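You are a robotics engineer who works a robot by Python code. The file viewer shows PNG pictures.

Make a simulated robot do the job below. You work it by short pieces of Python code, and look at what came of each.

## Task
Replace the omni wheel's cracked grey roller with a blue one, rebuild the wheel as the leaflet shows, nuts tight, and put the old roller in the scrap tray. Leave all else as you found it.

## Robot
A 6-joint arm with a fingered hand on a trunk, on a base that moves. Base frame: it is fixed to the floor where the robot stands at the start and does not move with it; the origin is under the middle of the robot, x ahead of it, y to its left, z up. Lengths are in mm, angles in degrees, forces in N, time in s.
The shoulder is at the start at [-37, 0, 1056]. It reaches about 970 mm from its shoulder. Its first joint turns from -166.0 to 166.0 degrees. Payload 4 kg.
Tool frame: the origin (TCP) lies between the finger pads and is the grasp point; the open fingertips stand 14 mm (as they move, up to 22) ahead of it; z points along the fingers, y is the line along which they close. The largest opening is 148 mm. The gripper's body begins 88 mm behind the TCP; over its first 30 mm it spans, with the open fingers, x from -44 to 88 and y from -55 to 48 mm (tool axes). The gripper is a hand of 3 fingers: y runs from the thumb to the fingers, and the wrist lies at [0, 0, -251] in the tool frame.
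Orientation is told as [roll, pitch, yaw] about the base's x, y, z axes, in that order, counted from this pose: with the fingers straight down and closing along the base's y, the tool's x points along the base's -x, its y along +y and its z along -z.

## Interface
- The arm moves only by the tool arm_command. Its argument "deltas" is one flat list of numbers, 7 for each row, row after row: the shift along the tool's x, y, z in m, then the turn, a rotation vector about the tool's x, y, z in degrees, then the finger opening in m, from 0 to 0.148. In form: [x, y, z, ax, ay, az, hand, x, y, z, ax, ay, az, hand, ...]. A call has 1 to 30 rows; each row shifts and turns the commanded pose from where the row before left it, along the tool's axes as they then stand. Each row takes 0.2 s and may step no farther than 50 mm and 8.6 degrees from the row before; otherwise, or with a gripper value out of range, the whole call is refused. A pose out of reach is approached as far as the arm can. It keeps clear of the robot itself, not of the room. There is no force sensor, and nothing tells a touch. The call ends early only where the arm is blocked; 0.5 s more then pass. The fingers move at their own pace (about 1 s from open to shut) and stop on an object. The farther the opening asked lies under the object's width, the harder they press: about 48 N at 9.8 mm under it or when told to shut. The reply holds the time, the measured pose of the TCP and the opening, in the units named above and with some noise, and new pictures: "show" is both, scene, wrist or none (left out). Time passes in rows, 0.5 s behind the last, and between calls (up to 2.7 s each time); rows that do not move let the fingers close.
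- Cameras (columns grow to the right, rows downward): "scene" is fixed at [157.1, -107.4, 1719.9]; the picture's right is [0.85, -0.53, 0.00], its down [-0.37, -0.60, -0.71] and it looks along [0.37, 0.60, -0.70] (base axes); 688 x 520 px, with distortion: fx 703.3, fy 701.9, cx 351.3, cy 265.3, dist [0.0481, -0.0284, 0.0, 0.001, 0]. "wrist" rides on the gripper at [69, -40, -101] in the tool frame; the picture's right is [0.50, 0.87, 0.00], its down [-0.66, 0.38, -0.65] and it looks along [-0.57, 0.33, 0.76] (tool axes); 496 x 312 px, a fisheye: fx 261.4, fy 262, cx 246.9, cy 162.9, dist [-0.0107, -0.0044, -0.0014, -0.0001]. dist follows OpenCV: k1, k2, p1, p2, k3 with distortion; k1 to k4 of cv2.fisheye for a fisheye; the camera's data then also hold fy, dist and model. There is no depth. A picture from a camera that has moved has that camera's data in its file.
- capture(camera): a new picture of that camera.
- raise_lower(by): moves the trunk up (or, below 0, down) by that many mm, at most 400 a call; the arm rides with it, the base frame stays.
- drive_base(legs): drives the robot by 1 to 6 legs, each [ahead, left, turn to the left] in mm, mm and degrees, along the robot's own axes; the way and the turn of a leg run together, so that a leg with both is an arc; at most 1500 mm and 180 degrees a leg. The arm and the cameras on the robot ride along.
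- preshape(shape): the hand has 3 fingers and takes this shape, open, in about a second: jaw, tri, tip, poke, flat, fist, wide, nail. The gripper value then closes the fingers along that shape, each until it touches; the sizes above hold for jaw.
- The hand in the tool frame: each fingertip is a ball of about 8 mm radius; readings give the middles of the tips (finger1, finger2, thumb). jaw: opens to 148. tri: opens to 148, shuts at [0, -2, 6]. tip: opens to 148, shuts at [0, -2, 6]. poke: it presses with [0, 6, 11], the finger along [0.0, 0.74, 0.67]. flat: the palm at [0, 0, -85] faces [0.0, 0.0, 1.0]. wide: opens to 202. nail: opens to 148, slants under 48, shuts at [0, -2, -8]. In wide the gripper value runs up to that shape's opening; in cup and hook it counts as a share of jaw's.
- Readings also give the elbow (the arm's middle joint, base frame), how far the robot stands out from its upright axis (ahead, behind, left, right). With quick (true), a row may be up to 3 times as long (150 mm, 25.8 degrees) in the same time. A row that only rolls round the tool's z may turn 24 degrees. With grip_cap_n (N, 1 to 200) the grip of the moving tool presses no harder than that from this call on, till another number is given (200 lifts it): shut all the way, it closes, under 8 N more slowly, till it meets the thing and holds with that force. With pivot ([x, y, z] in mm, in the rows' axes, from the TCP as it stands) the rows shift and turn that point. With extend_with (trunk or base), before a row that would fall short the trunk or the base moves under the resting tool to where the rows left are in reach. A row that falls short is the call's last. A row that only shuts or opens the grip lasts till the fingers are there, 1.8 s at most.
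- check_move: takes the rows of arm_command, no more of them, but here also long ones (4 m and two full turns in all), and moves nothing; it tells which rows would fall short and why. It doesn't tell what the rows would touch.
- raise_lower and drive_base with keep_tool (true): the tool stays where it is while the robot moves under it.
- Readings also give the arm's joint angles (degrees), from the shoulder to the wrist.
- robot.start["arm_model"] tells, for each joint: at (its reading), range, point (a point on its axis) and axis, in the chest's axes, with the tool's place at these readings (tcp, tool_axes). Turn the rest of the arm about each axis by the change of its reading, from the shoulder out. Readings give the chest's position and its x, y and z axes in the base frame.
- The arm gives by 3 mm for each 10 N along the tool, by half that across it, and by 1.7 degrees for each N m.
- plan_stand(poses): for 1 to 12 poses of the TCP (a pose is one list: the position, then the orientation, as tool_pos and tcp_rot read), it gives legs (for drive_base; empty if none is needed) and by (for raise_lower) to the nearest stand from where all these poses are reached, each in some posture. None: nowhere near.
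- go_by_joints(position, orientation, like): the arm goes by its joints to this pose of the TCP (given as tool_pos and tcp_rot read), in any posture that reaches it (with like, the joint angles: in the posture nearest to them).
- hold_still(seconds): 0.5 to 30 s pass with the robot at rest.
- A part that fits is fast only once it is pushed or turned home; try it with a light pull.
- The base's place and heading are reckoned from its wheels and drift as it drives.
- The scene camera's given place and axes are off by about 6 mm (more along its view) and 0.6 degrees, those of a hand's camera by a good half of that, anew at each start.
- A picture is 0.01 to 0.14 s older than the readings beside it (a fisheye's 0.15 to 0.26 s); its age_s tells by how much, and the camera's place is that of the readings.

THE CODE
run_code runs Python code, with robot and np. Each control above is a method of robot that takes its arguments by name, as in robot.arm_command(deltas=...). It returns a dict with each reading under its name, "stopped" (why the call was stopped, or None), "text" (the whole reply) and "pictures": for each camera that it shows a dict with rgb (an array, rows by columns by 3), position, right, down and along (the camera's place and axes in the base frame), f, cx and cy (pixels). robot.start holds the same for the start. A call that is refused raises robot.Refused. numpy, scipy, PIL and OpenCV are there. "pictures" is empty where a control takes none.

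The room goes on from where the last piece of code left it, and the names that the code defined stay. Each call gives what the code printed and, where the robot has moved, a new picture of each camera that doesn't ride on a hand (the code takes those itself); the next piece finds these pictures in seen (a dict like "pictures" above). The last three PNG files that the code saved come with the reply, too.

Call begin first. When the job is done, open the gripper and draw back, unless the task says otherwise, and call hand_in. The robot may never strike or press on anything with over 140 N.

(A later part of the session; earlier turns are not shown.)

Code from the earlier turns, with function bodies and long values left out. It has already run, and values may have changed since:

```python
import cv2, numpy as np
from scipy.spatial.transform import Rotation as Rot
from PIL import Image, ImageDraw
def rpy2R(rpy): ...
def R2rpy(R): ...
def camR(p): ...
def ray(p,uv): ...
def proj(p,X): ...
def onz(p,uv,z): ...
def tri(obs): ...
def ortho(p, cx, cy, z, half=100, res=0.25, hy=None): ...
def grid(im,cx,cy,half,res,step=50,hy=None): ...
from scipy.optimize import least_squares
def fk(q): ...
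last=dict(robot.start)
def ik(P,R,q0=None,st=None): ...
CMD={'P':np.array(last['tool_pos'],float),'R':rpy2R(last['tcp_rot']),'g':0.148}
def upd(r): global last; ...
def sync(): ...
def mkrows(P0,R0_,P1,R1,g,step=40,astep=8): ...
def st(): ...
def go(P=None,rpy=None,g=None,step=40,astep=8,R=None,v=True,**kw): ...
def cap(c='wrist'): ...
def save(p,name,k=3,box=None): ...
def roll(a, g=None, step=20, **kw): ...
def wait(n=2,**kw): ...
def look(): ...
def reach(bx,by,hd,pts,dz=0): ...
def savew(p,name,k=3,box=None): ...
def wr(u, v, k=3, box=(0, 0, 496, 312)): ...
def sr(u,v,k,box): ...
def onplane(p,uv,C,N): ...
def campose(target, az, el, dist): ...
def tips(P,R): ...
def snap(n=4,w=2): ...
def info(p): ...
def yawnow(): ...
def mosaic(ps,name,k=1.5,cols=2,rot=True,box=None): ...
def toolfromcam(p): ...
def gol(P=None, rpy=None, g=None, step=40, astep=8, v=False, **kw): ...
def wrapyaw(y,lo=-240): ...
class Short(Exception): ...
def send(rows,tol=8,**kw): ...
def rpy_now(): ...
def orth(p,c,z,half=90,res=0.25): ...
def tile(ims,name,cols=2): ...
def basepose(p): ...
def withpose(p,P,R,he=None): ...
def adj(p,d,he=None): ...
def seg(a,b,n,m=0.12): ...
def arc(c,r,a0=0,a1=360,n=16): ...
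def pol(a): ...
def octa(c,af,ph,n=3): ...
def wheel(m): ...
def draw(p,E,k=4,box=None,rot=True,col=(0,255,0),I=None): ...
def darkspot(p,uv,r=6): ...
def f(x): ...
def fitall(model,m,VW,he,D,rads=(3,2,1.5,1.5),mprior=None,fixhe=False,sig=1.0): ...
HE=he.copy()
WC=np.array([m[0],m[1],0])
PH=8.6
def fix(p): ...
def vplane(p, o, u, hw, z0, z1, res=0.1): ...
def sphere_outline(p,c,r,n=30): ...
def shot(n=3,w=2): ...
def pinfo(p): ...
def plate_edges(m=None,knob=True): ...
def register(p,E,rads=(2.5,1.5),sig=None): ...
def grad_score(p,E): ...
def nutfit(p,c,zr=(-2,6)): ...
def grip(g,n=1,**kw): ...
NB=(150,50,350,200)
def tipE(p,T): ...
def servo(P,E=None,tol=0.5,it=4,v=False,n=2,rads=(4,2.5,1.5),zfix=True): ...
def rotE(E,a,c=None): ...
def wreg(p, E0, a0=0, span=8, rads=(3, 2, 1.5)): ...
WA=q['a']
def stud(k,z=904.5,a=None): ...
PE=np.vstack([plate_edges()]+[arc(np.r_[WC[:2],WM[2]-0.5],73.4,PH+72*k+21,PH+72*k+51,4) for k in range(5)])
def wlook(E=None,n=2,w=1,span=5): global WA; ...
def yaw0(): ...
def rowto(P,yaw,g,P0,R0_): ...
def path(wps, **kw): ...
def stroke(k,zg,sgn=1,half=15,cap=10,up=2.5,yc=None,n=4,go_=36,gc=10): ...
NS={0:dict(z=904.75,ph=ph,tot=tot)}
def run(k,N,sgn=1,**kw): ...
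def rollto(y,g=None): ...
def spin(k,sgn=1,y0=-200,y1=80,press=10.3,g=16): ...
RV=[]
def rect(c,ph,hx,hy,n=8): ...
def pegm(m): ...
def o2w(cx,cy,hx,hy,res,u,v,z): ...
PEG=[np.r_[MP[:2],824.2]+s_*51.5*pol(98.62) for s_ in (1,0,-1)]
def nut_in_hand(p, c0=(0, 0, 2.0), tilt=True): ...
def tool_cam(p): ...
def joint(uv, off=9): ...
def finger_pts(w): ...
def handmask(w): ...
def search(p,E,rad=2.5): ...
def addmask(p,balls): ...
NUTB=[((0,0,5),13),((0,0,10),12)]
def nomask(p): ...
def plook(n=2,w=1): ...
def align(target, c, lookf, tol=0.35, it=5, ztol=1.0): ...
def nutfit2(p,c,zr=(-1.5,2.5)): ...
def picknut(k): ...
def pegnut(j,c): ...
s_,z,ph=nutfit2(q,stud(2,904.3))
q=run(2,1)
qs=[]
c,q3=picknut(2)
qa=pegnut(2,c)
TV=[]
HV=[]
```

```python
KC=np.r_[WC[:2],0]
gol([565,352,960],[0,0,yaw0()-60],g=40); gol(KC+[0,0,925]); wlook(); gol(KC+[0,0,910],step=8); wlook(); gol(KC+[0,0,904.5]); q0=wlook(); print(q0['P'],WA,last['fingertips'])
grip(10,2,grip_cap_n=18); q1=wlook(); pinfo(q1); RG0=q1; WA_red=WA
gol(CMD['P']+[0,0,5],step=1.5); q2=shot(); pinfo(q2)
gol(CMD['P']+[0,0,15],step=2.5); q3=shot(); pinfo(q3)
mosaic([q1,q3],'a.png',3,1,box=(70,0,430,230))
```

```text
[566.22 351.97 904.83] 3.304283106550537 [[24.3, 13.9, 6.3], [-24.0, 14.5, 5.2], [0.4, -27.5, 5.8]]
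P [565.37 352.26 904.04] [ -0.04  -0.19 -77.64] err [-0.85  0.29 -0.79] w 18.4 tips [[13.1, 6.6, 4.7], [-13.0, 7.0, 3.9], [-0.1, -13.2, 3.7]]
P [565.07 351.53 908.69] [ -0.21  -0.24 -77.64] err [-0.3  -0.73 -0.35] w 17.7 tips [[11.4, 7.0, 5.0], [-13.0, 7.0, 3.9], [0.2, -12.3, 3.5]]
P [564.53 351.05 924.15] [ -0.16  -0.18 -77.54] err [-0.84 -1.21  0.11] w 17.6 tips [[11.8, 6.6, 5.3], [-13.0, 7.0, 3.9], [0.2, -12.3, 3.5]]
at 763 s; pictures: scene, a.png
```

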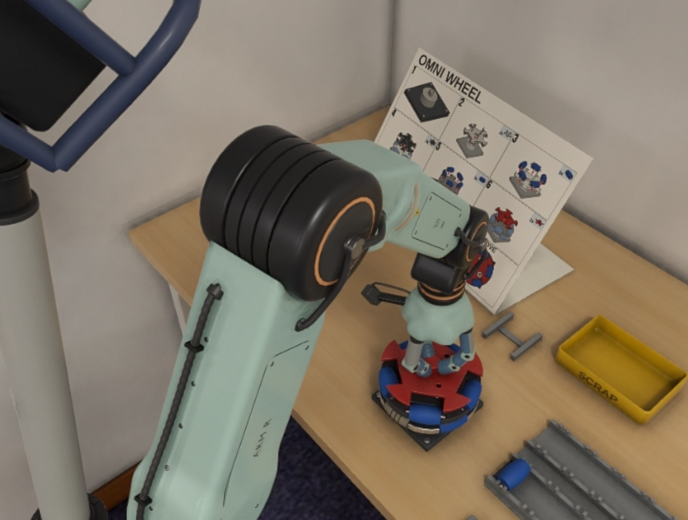

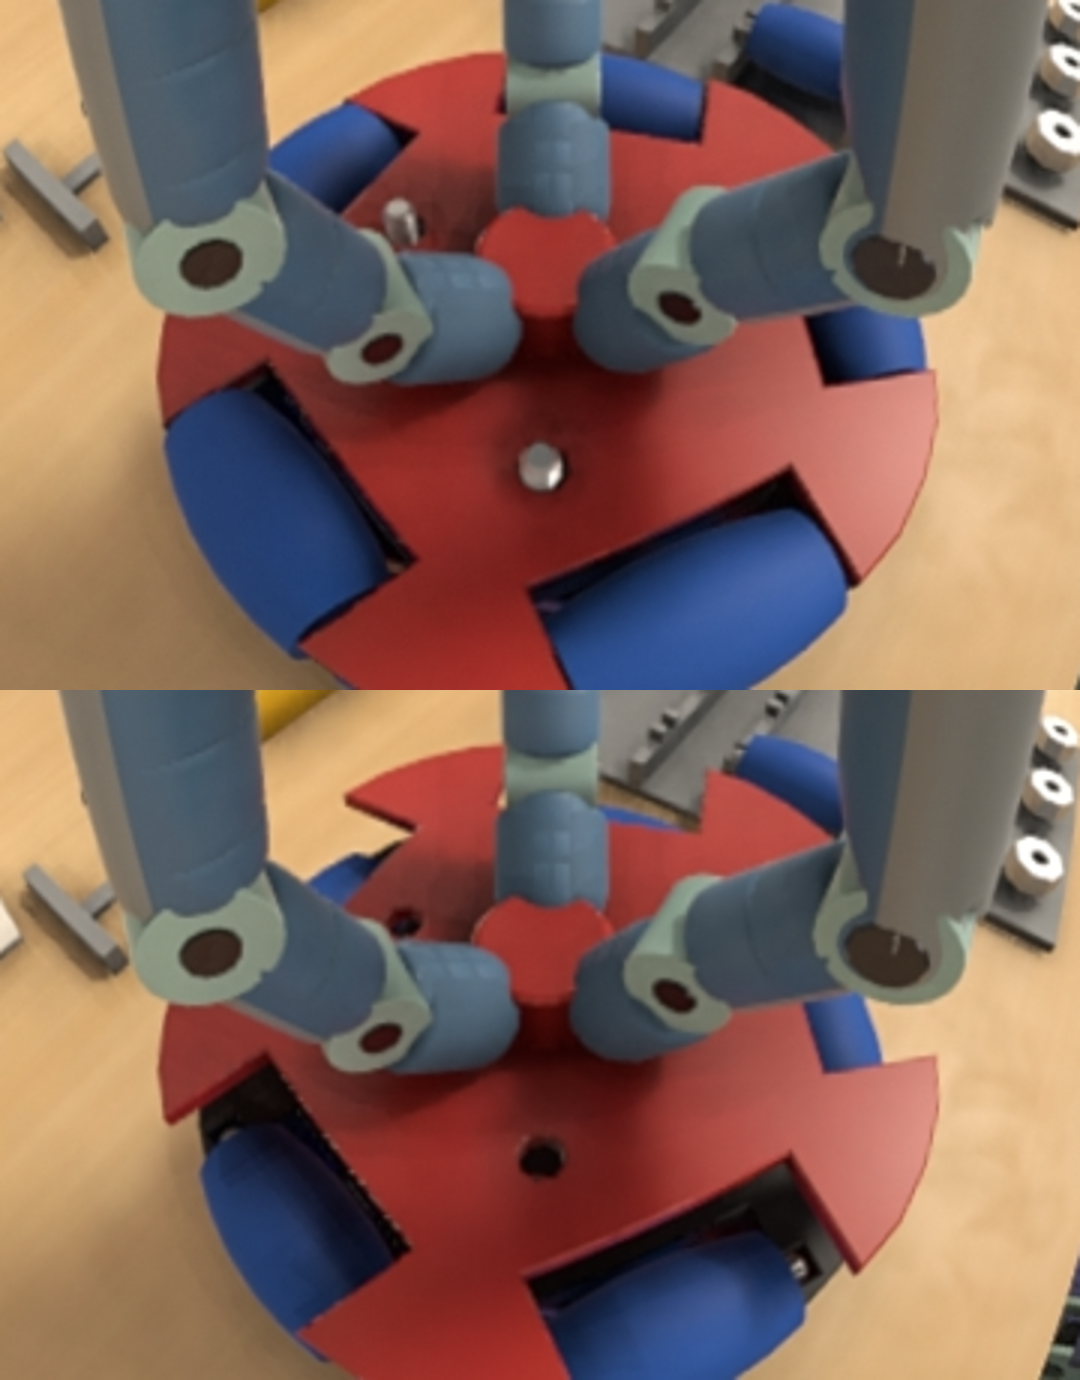

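```python
def loc(E,c,a):  # world edges -> local frame with origin c, angle a
    Rz=Rot.from_euler('z',-a,degrees=True).as_matrix(); return np.c_[(E[:,:3]-c)@Rz.T,E[:,3:]@Rz.T]
RED=loc(np.vstack([PE]+[arc(np.r_[WC[:2],888.5]+32*pol(PH+120*k),3.4,n=10) for k in range(3)]),np.r_[WC[:2],888.5],PH)
def place(L,x):
    T=Rot.from_euler('xyz',[x[4],x[5],0],degrees=True).as_matrix()@Rot.from_euler('z',x[3],degrees=True).as_matrix()
    return np.c_[L[:,:3]@T.T+x[:3],L[:,3:]@T.T]
def fitpose(ps,L,x0,sig=(3,3,3,5,3,3),rads=(4,2,1.2)):
    ps=ps if isinstance(ps,list) else [ps]; x=np.array(x0,float); x0=x.copy()
    for rad in rads:
        T=[search(p,place(L,x),rad) for p in ps]
        def f(x):
            r=[(x-x0)/np.array(sig)]; X=place(L,x)[:,:3]
            for p,(t,nr,w) in zip(ps,T):
                e=((proj(p,X)-t)*nr).sum(1); r.append(w*np.sign(e)*np.sqrt(np.log1p((e/0.6)**2))*1.5)
            return np.concatenate(r)
        x=least_squares(f,x).x
    return x
def red_in_hand(p,yoff):
    x=fitpose(p,RED,np.r_[p['P']-[0,0,15.5],R2rpy(p['R'])[2]+yoff,0,0]); return x
yoff=PH+WA_red-R2rpy(RG0['R'])[2]
for q in (q1,q3): x=red_in_hand(q,yoff); print(x,x[:3]-q['P'])
RP=np.array([660,615])
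gol(CMD['P']+[0,0,30],step=10); gol(np.r_[RP,955],step=20); gol(np.r_[RP,860],step=15)
for z in (852,846,843,841):
    gol(np.r_[RP,z],step=3); q=shot(); x=red_in_hand(q,yoff); print(z,q['P'],x,x[:3]-q['P'])
draw(q,place(RED,x),3,(70,0,430,260)).save('a.png')
```

```text
[565.61 352.39 888.6   11.74  -0.02   0.35] [  0.24   0.12 -15.44]
[565.   351.63 909.05  11.88  -0.22   1.92] [  0.47   0.58 -15.1 ]
852 [657.91 614.29 851.75] [658.84 614.98 836.32  12.34  -0.72   2.4 ] [  0.93   0.69 -15.43]
846 [657.96 616.42 846.23] [659.   617.05 830.71  12.27  -0.77   2.41] [  1.04   0.63 -15.52]
843 [657.05 614.83 842.77] [658.17 615.34 827.06  12.29  -0.82   2.38] [  1.12   0.51 -15.71]
841 [657.88 614.34 841.36] [659.02 614.79 825.52  12.21  -0.63   1.86] [  1.14   0.45 -15.85]
at 774 s; pictures: scene, a.png
```

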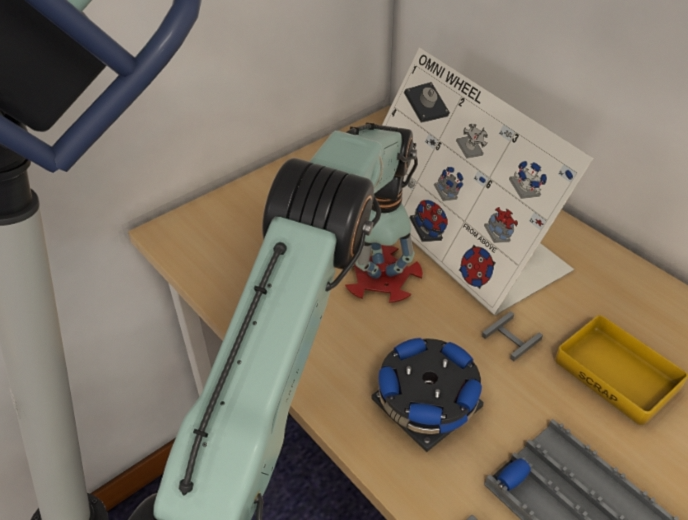

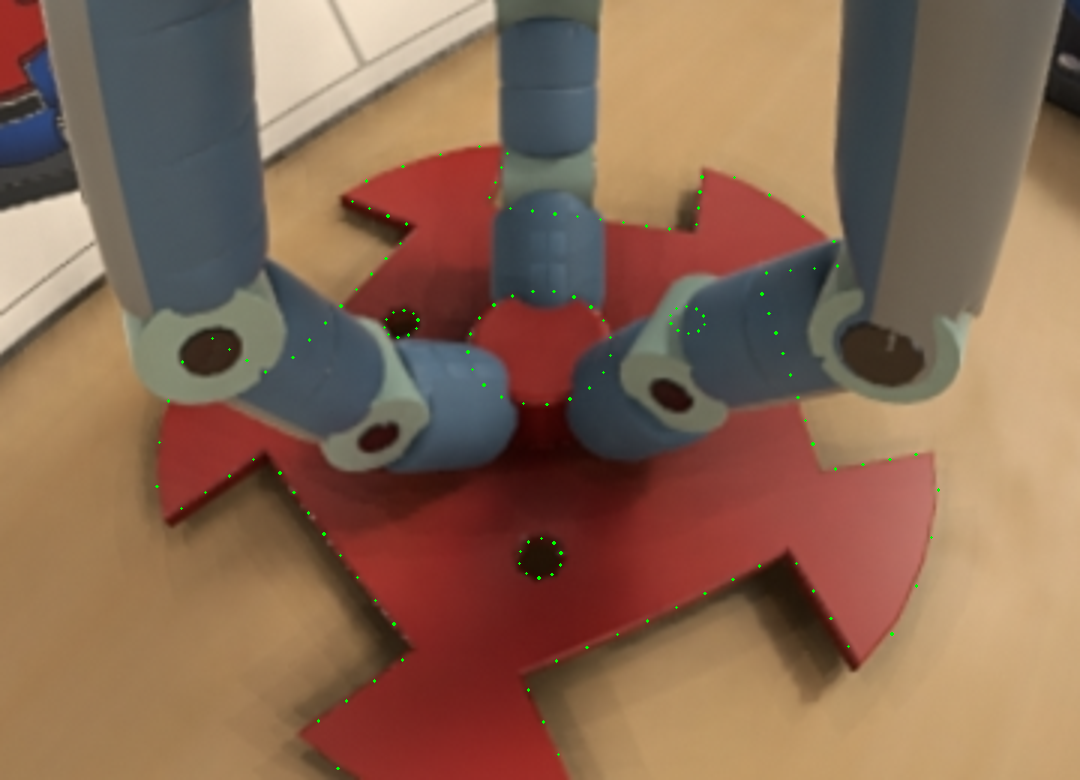

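```python
gol(CMD['P']+[0,0,-1.8]); q=shot(); x=red_in_hand(q,yoff); print(q['P'],x)
grip(40); gol(CMD['P']+[0,0,35],step=10); q=shot(); XRED=fitpose(q,RED,x); print(XRED)
gol(CMD['P']+[0,0,80],g=148); gol([565,352,960]); 
BV=[]
for y in (-200,-130,-60,10,80):
    gol([565,352,930]); rollto(y); BV.append(shot(4))
tile([grid(orth(BV[i],WC,884.5,85,0.24),WC[0],WC[1],85,0.24,20) for i in (0,1,3,4)],'a.png')
savew(BV[3],'b.png',5,(110,0,390,220))
```

```text
[657.19 614.85 840.04] [658.52 615.14 823.97  12.13  -0.16   0.41]
[658.54 615.05 822.71  12.02   0.     0.12]
at 791 s; pictures: scene, a.png, b.png
```

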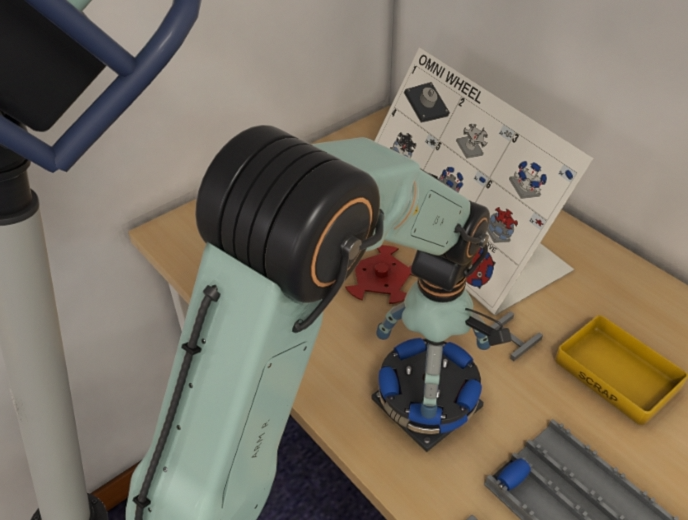

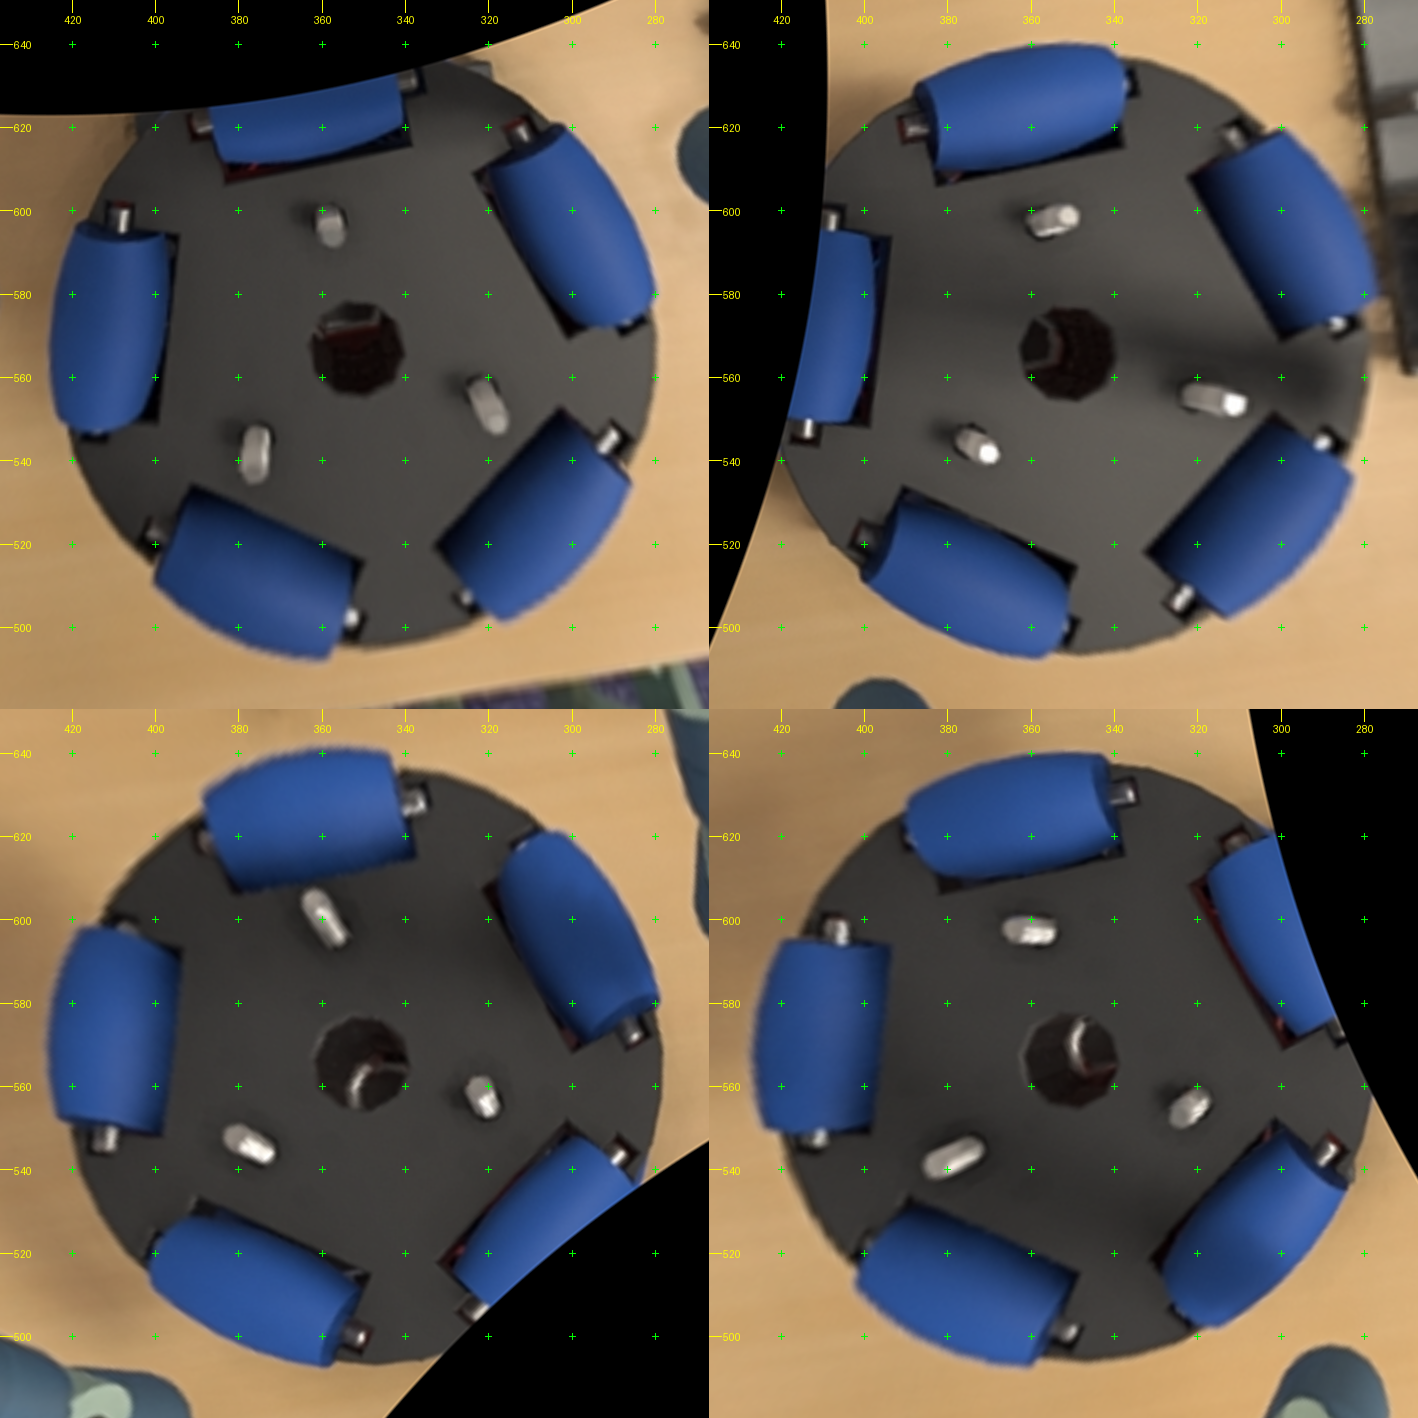

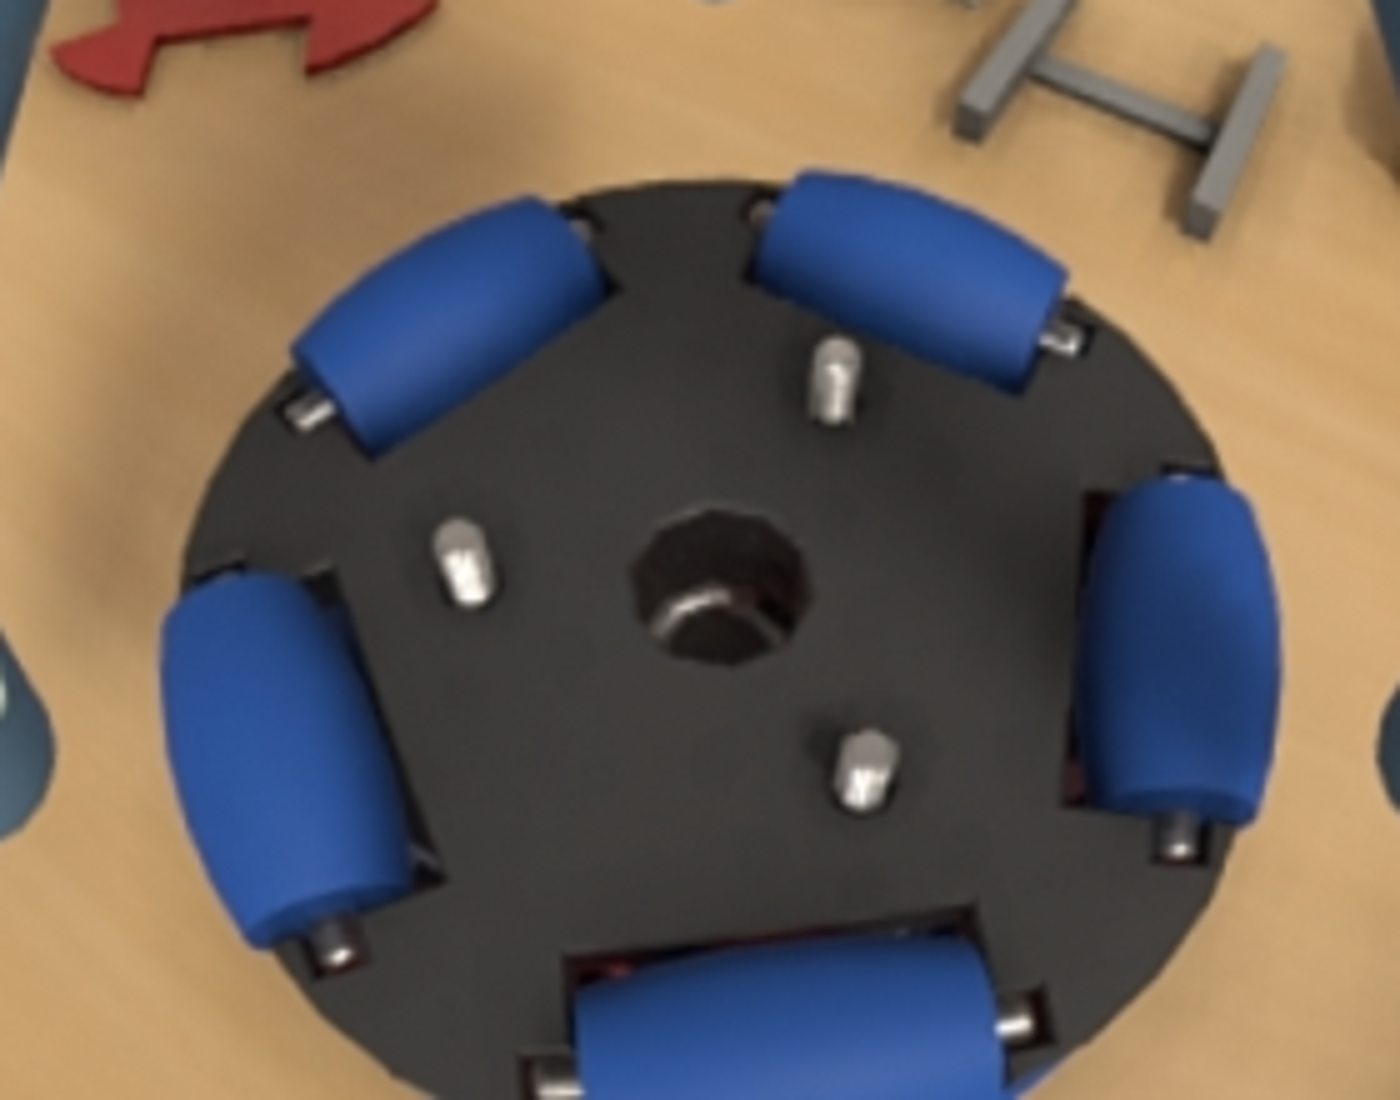

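```python
def blackm(m):
    c=np.array(m[:3]); ph,a,b,Rr,rh,u0,pw,pl,zs=m[3:12]; E=[]
    for k in range(5):
        u=pol(ph+72*k); v=pol(ph+72*k+90)
        E+=[seg(c+a*u-b*v,c+a*u+b*v,8,0.06),arc(c,Rr,ph+72*k+24,ph+72*k+48,6)]
        for s_ in (-1,1):
            E+=[seg(c+a*u+s_*b*v,c+(a+7)*u+s_*b*v,2,0.25),seg(c+(u0-pw)*u+s_*pl*v,c+(u0+pw)*u+s_*pl*v,2,0.3),seg(c+(u0-pw)*u+s_*(b+2)*v,c+(u0-pw)*u+s_*pl*v,2,0.3),seg(c+(u0+pw)*u+s_*(b+2)*v,c+(u0+pw)*u+s_*pl*v,2,0.3)]
    E+=[arc(c,rh,n=20)]+[arc(np.r_[c[:2],zs]+32*pol(ph+120*k),2.5,n=8) for k in range(3)]
    return np.vstack(E)
def rprof(s,r0=13.5,r1=10.2,L=22): return r0-(r0-r1)*(s/L)**2, -2*(r0-r1)*s/L**2
def rsil(p,c,a,r0=13.5,r1=10.2,L=22,n=11,ends=True,pins=False):
    c=np.array(c,float); a=np.array(a,float)/np.linalg.norm(a); E=[]; cam=p['position']
    def pt(s,sg):
        r,dr=rprof(s,r0,r1,L); v=c+s*a-cam; vp=v-(v@a)*a; D=np.linalg.norm(vp); e1=vp/D; e2=np.cross(a,e1)
        cs=np.clip((dr*(a@v)-r)/D,-1,1); return c+s*a+r*(cs*e1+sg*np.sqrt(1-cs*cs)*e2)
    for sg in (-1,1):
        for s in np.linspace(-L+2,L-2,n):
            X=pt(s,sg); t=pt(s+0.2,sg)-X; E.append(np.r_[X,t/np.linalg.norm(t)])
    if ends:
        for sg in (-1,1):
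            v=c+sg*L*a-cam; vp=v-(v@a)*a; e1=-vp/np.linalg.norm(vp); e2=np.cross(a,e1)
            for th in np.radians(np.linspace(-70,70,9)):
                E.append(np.r_[c+sg*L*a+r1*(np.cos(th)*e1+np.sin(th)*e2),-np.sin(th)*e1+np.cos(th)*e2])
    return np.array(E)
mb=np.array([WC[0],WC[1],884.5,11.9,45.8,23.1,71.5,11,61,3.5,30,896.5])
mb,_,Db,s=fitall(blackm,mb,BV,HE,np.zeros((5,6)),rads=(2.5,1.5,1.2),fixhe=True); print(mb,Db)
BA=[adj(p,d) for p,d in zip(BV,Db)]
def fitgen(ps,modelf,x0,sig,rads=(3,2,1.2),wf=None):
    x=np.array(x0,float); x0=x.copy()
    for rad in rads:
        T=[search(p,modelf(p,x),rad) for p in ps]
        if wf: T=[(t,nr,w*wf(p,t,nr)) for p,(t,nr,w) in zip(ps,T)]
        def f(x):
            r=[(x-x0)/np.array(sig)]
            for p,(t,nr,w) in zip(ps,T):
                e=((proj(p,modelf(p,x)[:,:3])-t)*nr).sum(1); r.append(w*np.sign(e)*np.sqrt(np.log1p((e/0.6)**2))*1.5)
            return np.concatenate(r)
        x=least_squares(f,x,max_nfev=15).x
    return x
def rm(p,x): return np.vstack([rsil(p,np.r_[mb[:2],x[1]]+x[0]*pol(mb[3]+72*k)+x[5+k]*pol(mb[3]+72*k+90),pol(mb[3]+72*k+90),x[2],x[3],x[4]) for k in range(5)])
xr=fitgen(BA,rm,[61,881.5,13.5,10.2,22,0,0,0,0,0],[3]*10); print(xr)
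tile([draw(p,np.vstack([blackm(mb),rm(p,xr)]),4,(130,0,370,200)) for p in (BA[0],BA[3])],'a.png',1)
```

```text
[565.93 351.24 883.28  11.63  45.6   23.34  73.02  11.17  62.36   4.67  29.35 895.42] [[-0.06 -0.51  0.32 -0.02  0.01  0.  ]
 [ 0.08  0.4  -0.51 -0.    0.01  0.01]
 [ 0.33 -0.14  0.15 -0.01 -0.01 -0.  ]
 [-0.17  0.13  0.2   0.   -0.    0.  ]
 [-0.18  0.12 -0.16  0.    0.01 -0.01]]
[ 60.74 880.36  13.64  10.27  22.08   0.1   -0.13  -0.22  -0.19   0.15]
at 791 s; pictures: a.png
```

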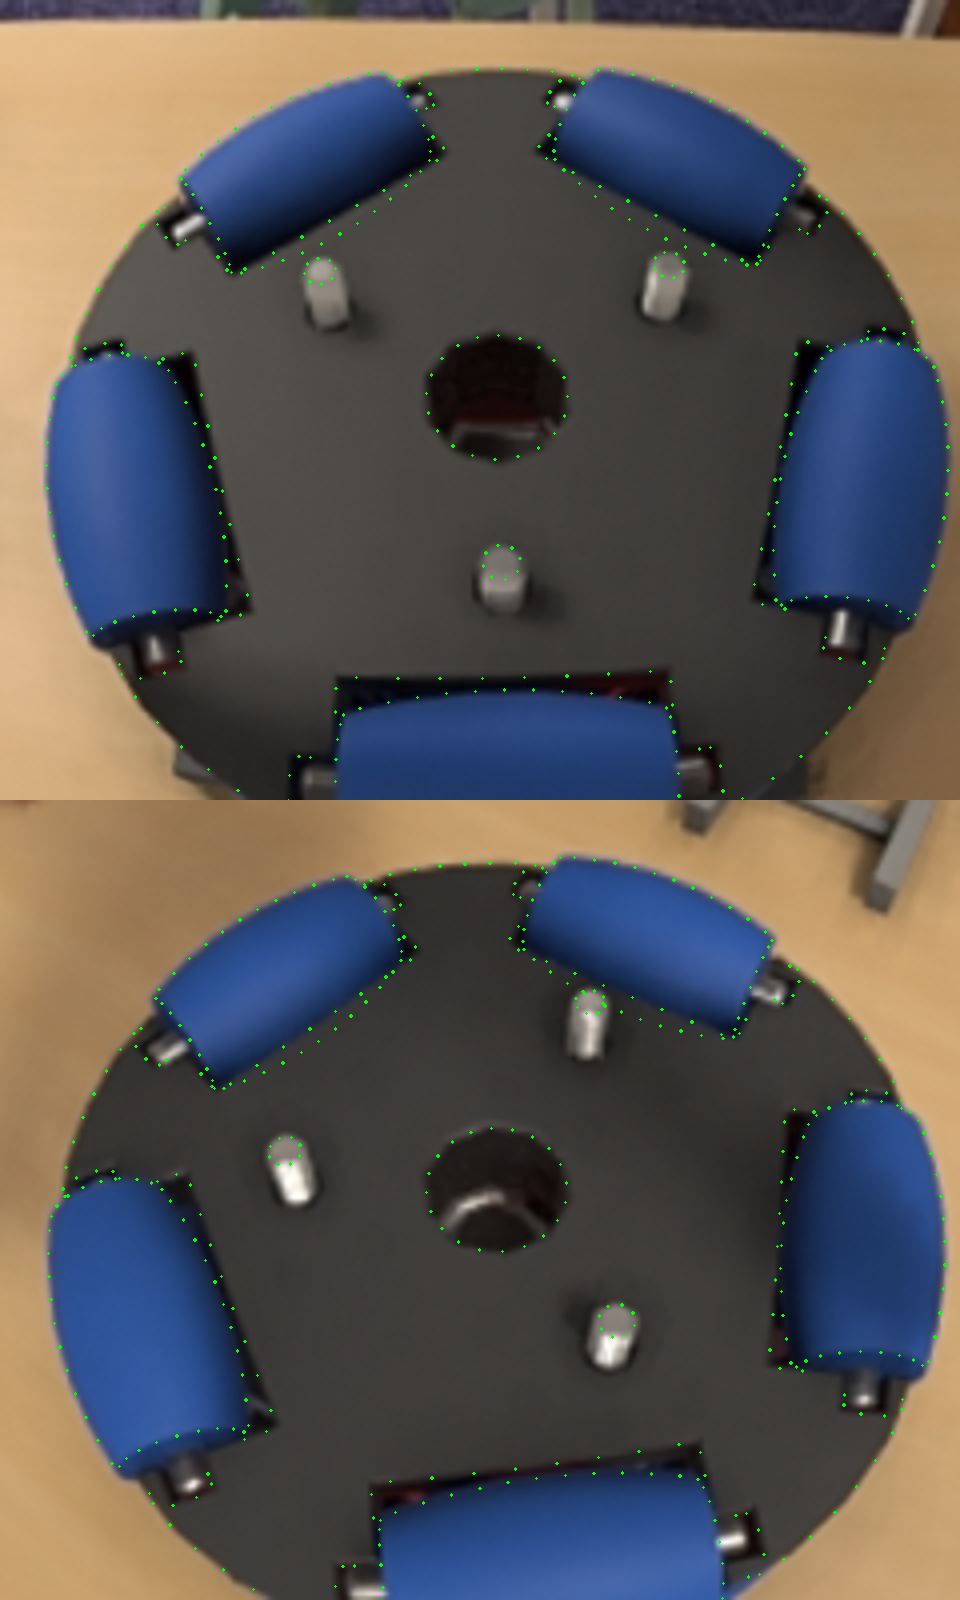

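```python
def rackm(m,skip=((0,0),)):
    o=np.r_[m[:2],0]; ph,pit,row,hs,zn,zr,ng,nw,rw=m[2:11]; u=pol(ph); v=pol(ph-90); E=[]
    for r in range(2):
        for s_ in (-1,1):
            for j in range(6):
                c=o+u*(r*row+s_*hs)+v*pit*j
                if (r,j) not in skip:
                    for t in (-1,1):
                        cn=c+v*t*(ng+nw)+[0,0,zn]
                        E+=[seg(cn+nw*v-rw*u,cn+nw*v+rw*u,1,0.5),seg(cn-nw*v-rw*u,cn-nw*v+rw*u,1,0.5),seg(cn-nw*v+rw*u,cn+nw*v+rw*u,1,0.5),seg(cn-nw*v-rw*u,cn+nw*v-rw*u,1,0.5)]
                if j<5:
                    for t in (-1,1): E+=[seg(c+t*rw*u+v*14+[0,0,zr],c+t*rw*u+v*31+[0,0,zr],2,0.2)]
    return np.vstack(E)
mr=np.array([588.2,185.6,8.6,45,80,25.2,842,837,3.7,2,3])
mr,_,Dr,s=fitall(rackm,mr,RV,HE,np.zeros((6,6)),rads=(2,1.5,1.2),fixhe=True); print(mr,Dr)
RA=[adj(p,d) for p,d in zip(RV,Dr)]
xs=fitgen([RA[i] for i in (0,1,5)],lambda p,x: rsil(p,x[:3],pol(x[3]),13.6,10.3,22.1),[588.2,185.6,839.5,8.6],[3,3,3,3]); print(xs)
draw(RA[4],np.vstack([rackm(mr)]),4,(70,0,430,260)).save('a.png')
def Rgrasp(al,tilt):
    # thumb towards azimuth al, wrist leaning that way by tilt
    return Rot.from_rotvec(np.radians(tilt)*pol(al+90)).as_matrix()@rpy2R([0,0,al+90])
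for k in range(5):
    al=11.6+72*k; R=Rgrasp(al,25); P=np.r_[WC[:2],890]+58*pol(al); y=wrapyaw(al+90,-235)
    print(al,R[:,2].round(2),R2rpy(R),ik(P,R,q0=[-15,15,0,110,0,50,np.clip(-y-68,-170,170)]))
```

```text
[587.96 185.9    8.56  44.88  77.96  25.91 842.15 836.23   3.64   2.08   2.88] [[-0.29 -0.08  0.11 -0.    0.01 -0.03]
 [ 0.34 -0.09 -0.   -0.01 -0.01 -0.01]
 [ 0.04  0.27 -0.21  0.   -0.   -0.02]
 [ 0.1   0.07 -0.11 -0.    0.   -0.01]
 [ 0.35  0.21  0.08 -0.02 -0.01  0.05]
 [-0.54 -0.4   0.12 -0.01  0.02  0.01]]
[588.   186.09 839.49   8.67]
11.6 [-0.41 -0.08 -0.91] [ 25.    0.  101.6] (array([ -14.17,   36.31,    0.  ,   79.66,    0.24,   79.01, -172.  ]), np.float64(3.1152304740019154))
83.6 [-0.05 -0.42 -0.91] [ 25.   -0.  173.6] (array([-32.89,  28.72,   0.  ,  97.05, -25.35,  66.32, 148.84]), np.float64(2.0188119818007944e-13))
155.6 [ 0.38 -0.17 -0.91] [  25.     0.  -114.4] (array([-37.23,   8.57,   0.  , 135.22, -62.26,  32.81, 120.23]), np.float64(2.909327654963864e-13))
227.6 [ 0.28  0.31 -0.91] [ 25.    0.  -42.4] (array([  -1.46,    2.45,    0.  ,  142.27,   70.16,   17.11, -108.24]), np.float64(2.10385345387557e-13))
299.6 [-0.21  0.37 -0.91] [25.   0.  29.6] (array([   3.57,   22.43,    0.  ,  106.19,   27.03,   57.  , -136.67]), np.float64(1.8571380656985573e-13))
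at 791 s; pictures: a.png
```

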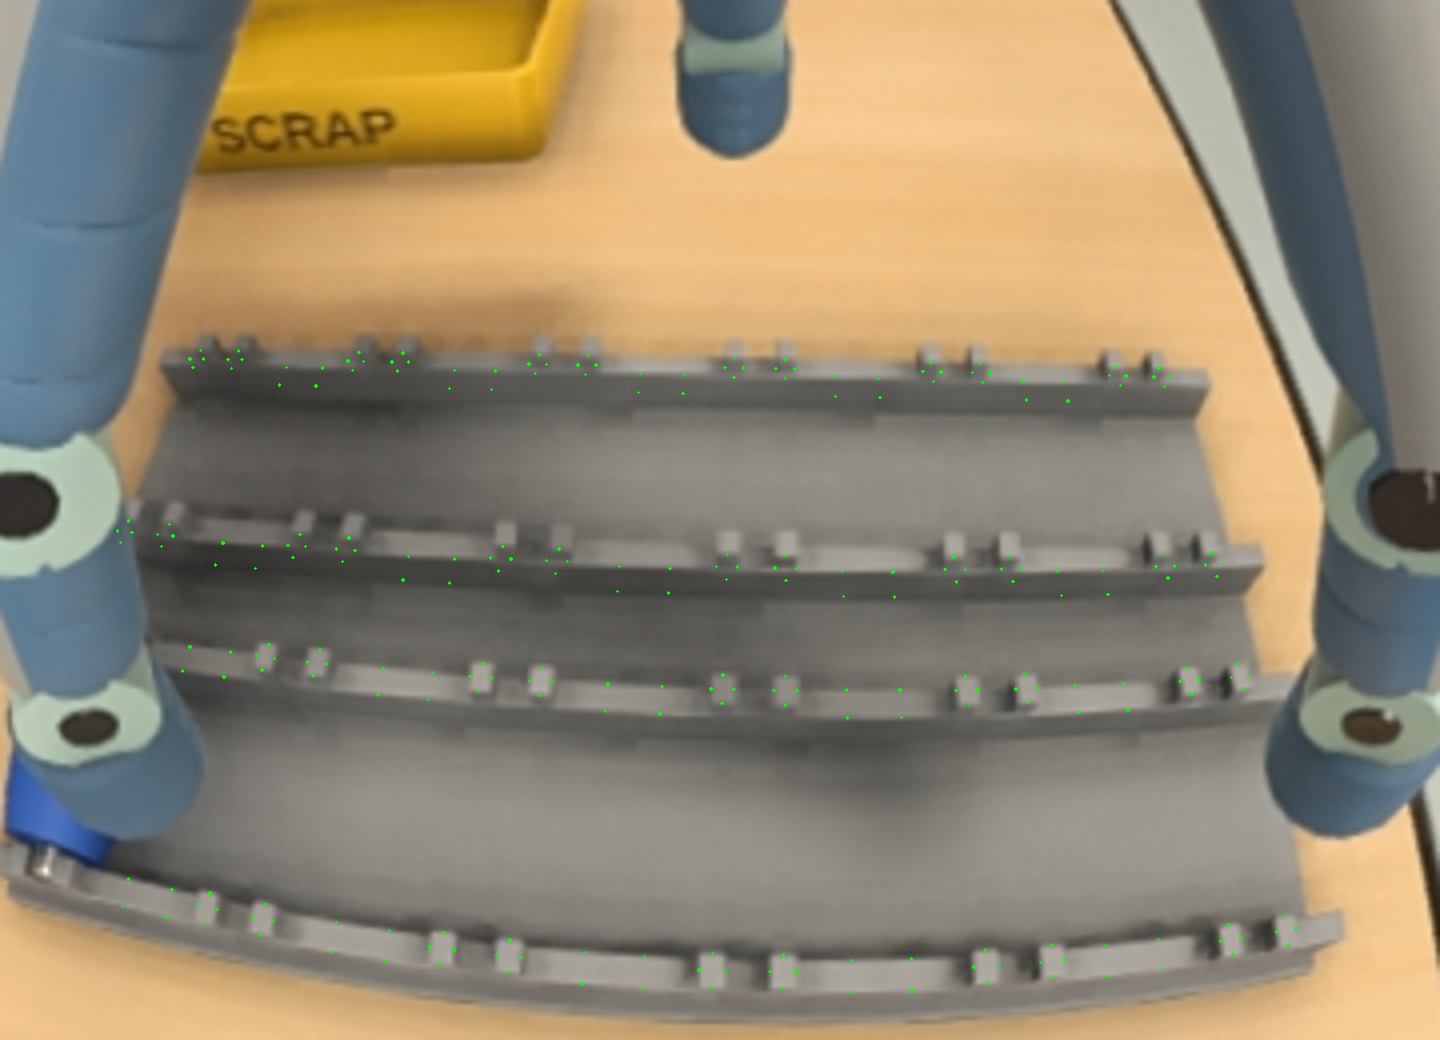

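```python
mr[4]=84
mr,_,Dr,s=fitall(rackm,mr,RV,HE,np.zeros((6,6)),rads=(2,1.5,1.2),fixhe=True); print(mr)
RA=[adj(p,d) for p,d in zip(RV,Dr)]
def slot(r,j): return np.r_[mr[:2],839.5]+pol(mr[2])*r*mr[4]+pol(mr[2]-90)*mr[3]*j
# wheel frame: centre WC, black top ZB, angle PH+WA
ZB=884.0; ZU=ZB-2.9; RU=60.9; R0_,R1_,LH=13.6,10.3,22.1
STATE=dict(black=True,upper=[1]*5,lower=[1]*5)
def wpt(al,u,s,z): return np.r_[WC[:2],z]+u*pol(al)+s*pol(al+90)
def in_roller(X,c,a,m=0.4):
    d=X-c; s=d@a; r=np.linalg.norm(d-s[...,None]*a,axis=-1); return (np.abs(s)<LH-m)&(r<rprof(s,R0_,R1_,LH)[0]-m)
def in_star(X,ph,z0,z1,m=0.4,c=None):
    c=WC if c is None else c
    d=X[...,:2]-c[:2]; r=np.linalg.norm(d,axis=-1); o=(X[...,2]>z0+m)&(X[...,2]<z1-m)&(r<73.2-m)
    for k in range(5):
        o&=~((d@pol(ph+72*k)[:2]>45.7-m)&(np.abs(d@pol(ph+72*k+90)[:2])<23.2+m))
    return o
def visible(p,E,solids):
    d=p['position']-E[:,:3]; d/=np.linalg.norm(d,axis=1)[:,None]
    X=E[:,None,:3]+d[:,None,:]*np.arange(1,70,1.0)[None,:,None]; h=np.zeros(X.shape[:2],bool)
    for f in solids: h|=f(X)
    return ~h.any(1)
def star_edges(c,ph,hole=11.1):
    E=[]
    for k in range(5):
        u=pol(ph+72*k); v=pol(ph+72*k+90)
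        E+=[seg(c+45.7*u-23.2*v,c+45.7*u+23.2*v,8,0.06),arc(c,73.1,ph+72*k+22,ph+72*k+50,6)]
        for s_ in (-1,1): E+=[seg(c+45.7*u+s_*23.2*v,c+56.5*u+s_*23.2*v,3,0.2)]
    if hole: E+=[arc(c,hole,n=20)]
    return np.vstack(E)
def black_model(p,a,skip=()):
    ph=PH+a; sol=[lambda X: in_star(X,ph,ZB-10,ZB)]
    E=[star_edges(np.r_[WC[:2],ZB],ph)]+[arc(wpt(ph+120*k,32,0,ZB+12.1),2.5,n=8) for k in range(3)]
    for k in range(5):
        if STATE['upper'][k]:
            c=wpt(ph+72*k,RU,0,ZU); ax=pol(ph+72*k+90); sol.append(lambda X,c=c,ax=ax: in_roller(X,c,ax))
            if k not in skip: E.append(rsil(p,c,ax,R0_,R1_,LH,n=7,ends=False))
    E=np.vstack(E); E=E[visible(p,E,sol)]
    return rotE(E,-a)
def blook(n=3,w=1,skip=(),balls=None,span=3,model=None):
    global WA
    p=shot(n,w)
    if balls: p=addmask(p,balls)
    E=(model or black_model)(p,WA,skip); q=wreg(p,E,WA,span); WA=q['a']; CMD['P']=q['P'].copy(); q['E']=rotE(E,WA); return q
GA=np.array([0,-5,10.5]); TILT=25
def gpose(c,al,tilt=TILT,ga=None):
    e=[tilt,0,wrapyaw(al+90,-245)]; return c-rpy2R(e)@(GA if ga is None else ga),e
k=4; al=PH+WA+72*k; P,e=gpose(wpt(al,RU,0,ZU),al)
gol([565,352,960],g=48); gol(P+[0,0,60],e); gol(P+[0,0,18],step=15); q1=blook(); print(q1['d'],WA)
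al=PH+WA+72*k; P,e=gpose(wpt(al,RU,0,ZU),al); gol(P+[0,0,6],e,step=6); q2=blook(); print(q2['d'],q2['P']-P,WA)
gol(P); q3=blook(); print(q3['d'],q3['P']-P,WA,last['fingertips'])
tile([draw(q,q['E'],3,(70,20,430,260)) for q in (q1,q3)],'a.png',1)
```

```text
[587.95 185.9    8.56  44.89  83.72  25.91 842.16 836.25   3.63   2.1    2.89]
[-0.61  0.67  0.55  0.02  0.01  0.  ] 2.878432805921059
[-0.3  -0.33  0.69  0.05  0.    0.  ] [ 0.64 -0.18  5.9 ] 2.7698234761800102
[-1.09  0.51  1.52  0.04  0.    0.  ] [ 0.35 -1.2   1.65] 2.7944519851634246 [[27.0, 16.1, 5.7], [-26.8, 15.8, 6.7], [-0.5, -32.3, 6.1]]
at 798 s; pictures: scene, a.png
```

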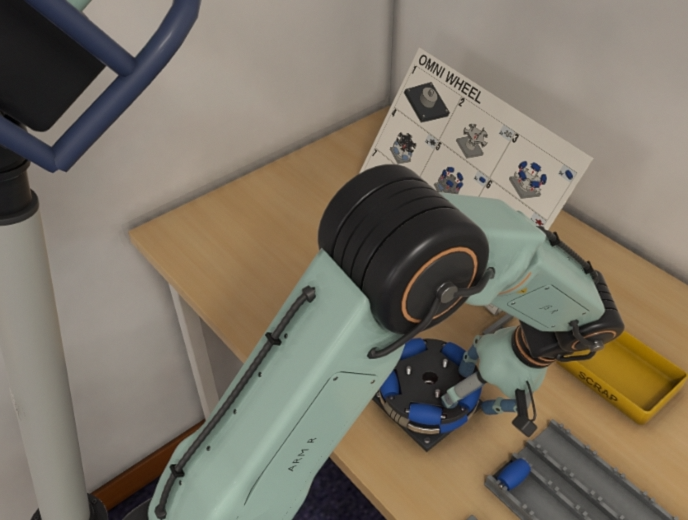

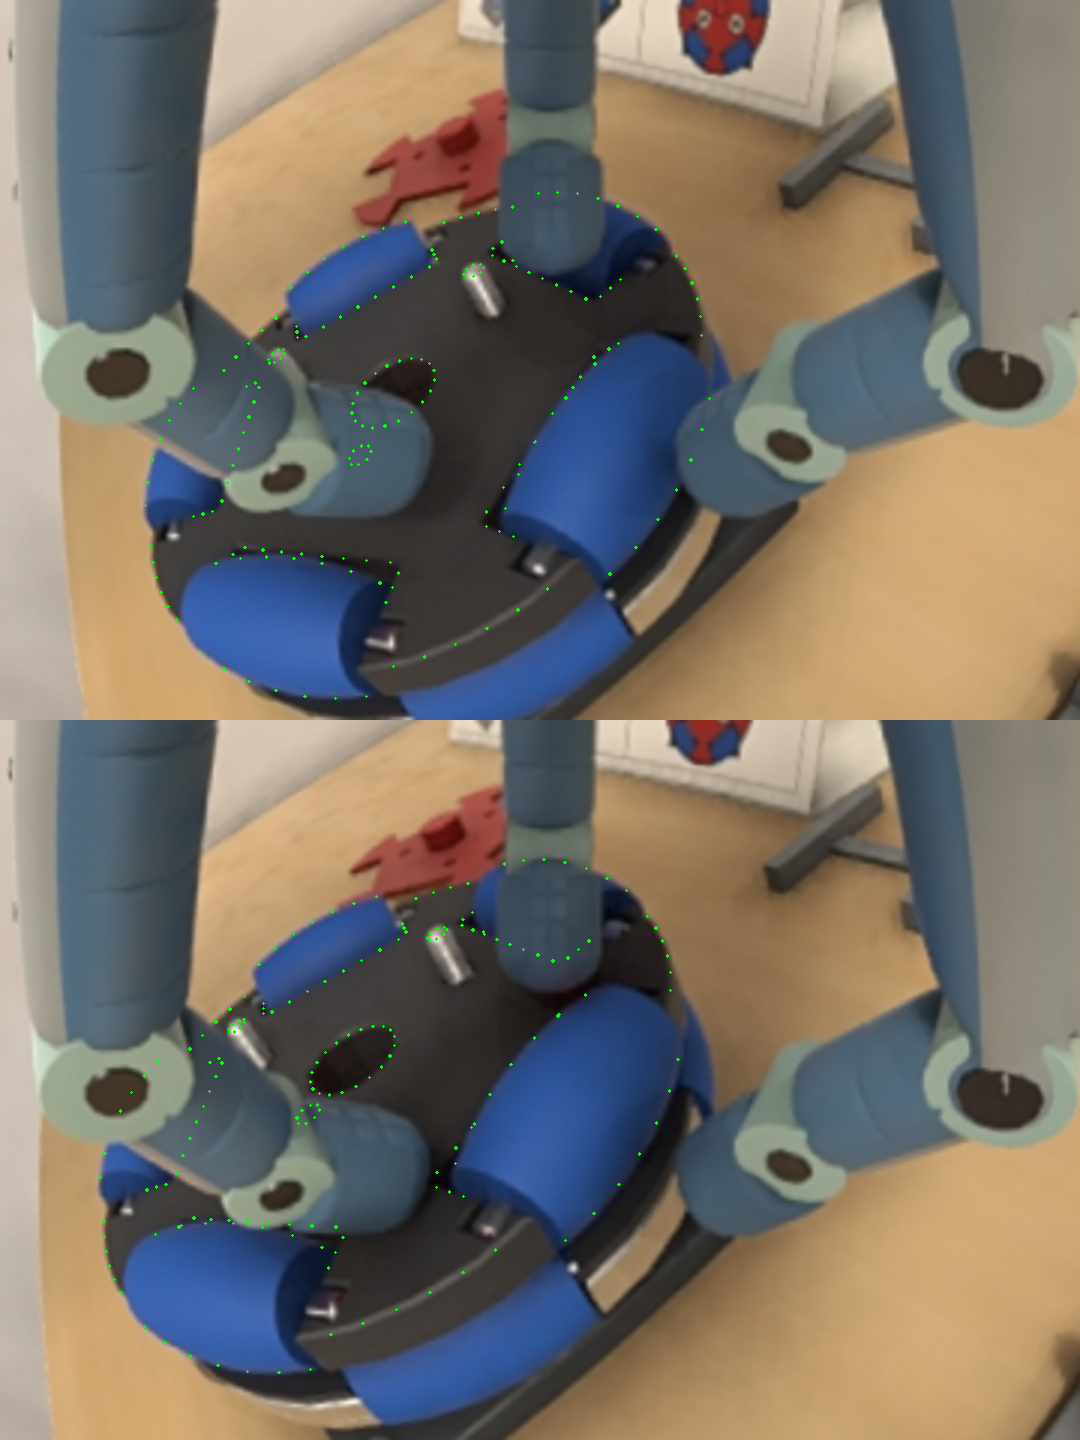

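```python
gol(P); q3=blook(skip=(k,)); print(q3['d'],q3['P']-P,WA,last['fingertips'])
grip(15,2,grip_cap_n=7); q4=blook(skip=(k,)); print(q4['P']-P,WA,last['grip_width'],last['fingertips'])
gol(CMD['P']+[0,0,6],step=2); q5=blook(skip=(k,)); print(q5['P']-P,WA,last['grip_width'],last['fingertips'])
mosaic([q4,q5],'a.png',4.5,1,box=(140,40,350,210))
```

```text
[ 0.43  0.15  1.11  0.02 -0.02 -0.  ] [ 0.05 -0.26  1.96] 3.429311571926904 [[26.3, 15.9, 5.8], [-26.8, 15.8, 6.7], [-0.5, -32.3, 6.1]]
[ 0.41 -0.35  1.37] 2.186145649116932 30.6 [[17.6, 11.7, 5.0], [-18.2, 13.0, 4.7], [-0.2, -21.1, 5.6]]
[ 0.17 -0.03  4.75] 2.3921269151176525 27.8 [[16.0, 10.3, 4.2], [-14.8, 10.9, 5.0], [0.2, -18.8, 5.5]]
at 802 s; pictures: scene, a.png
```

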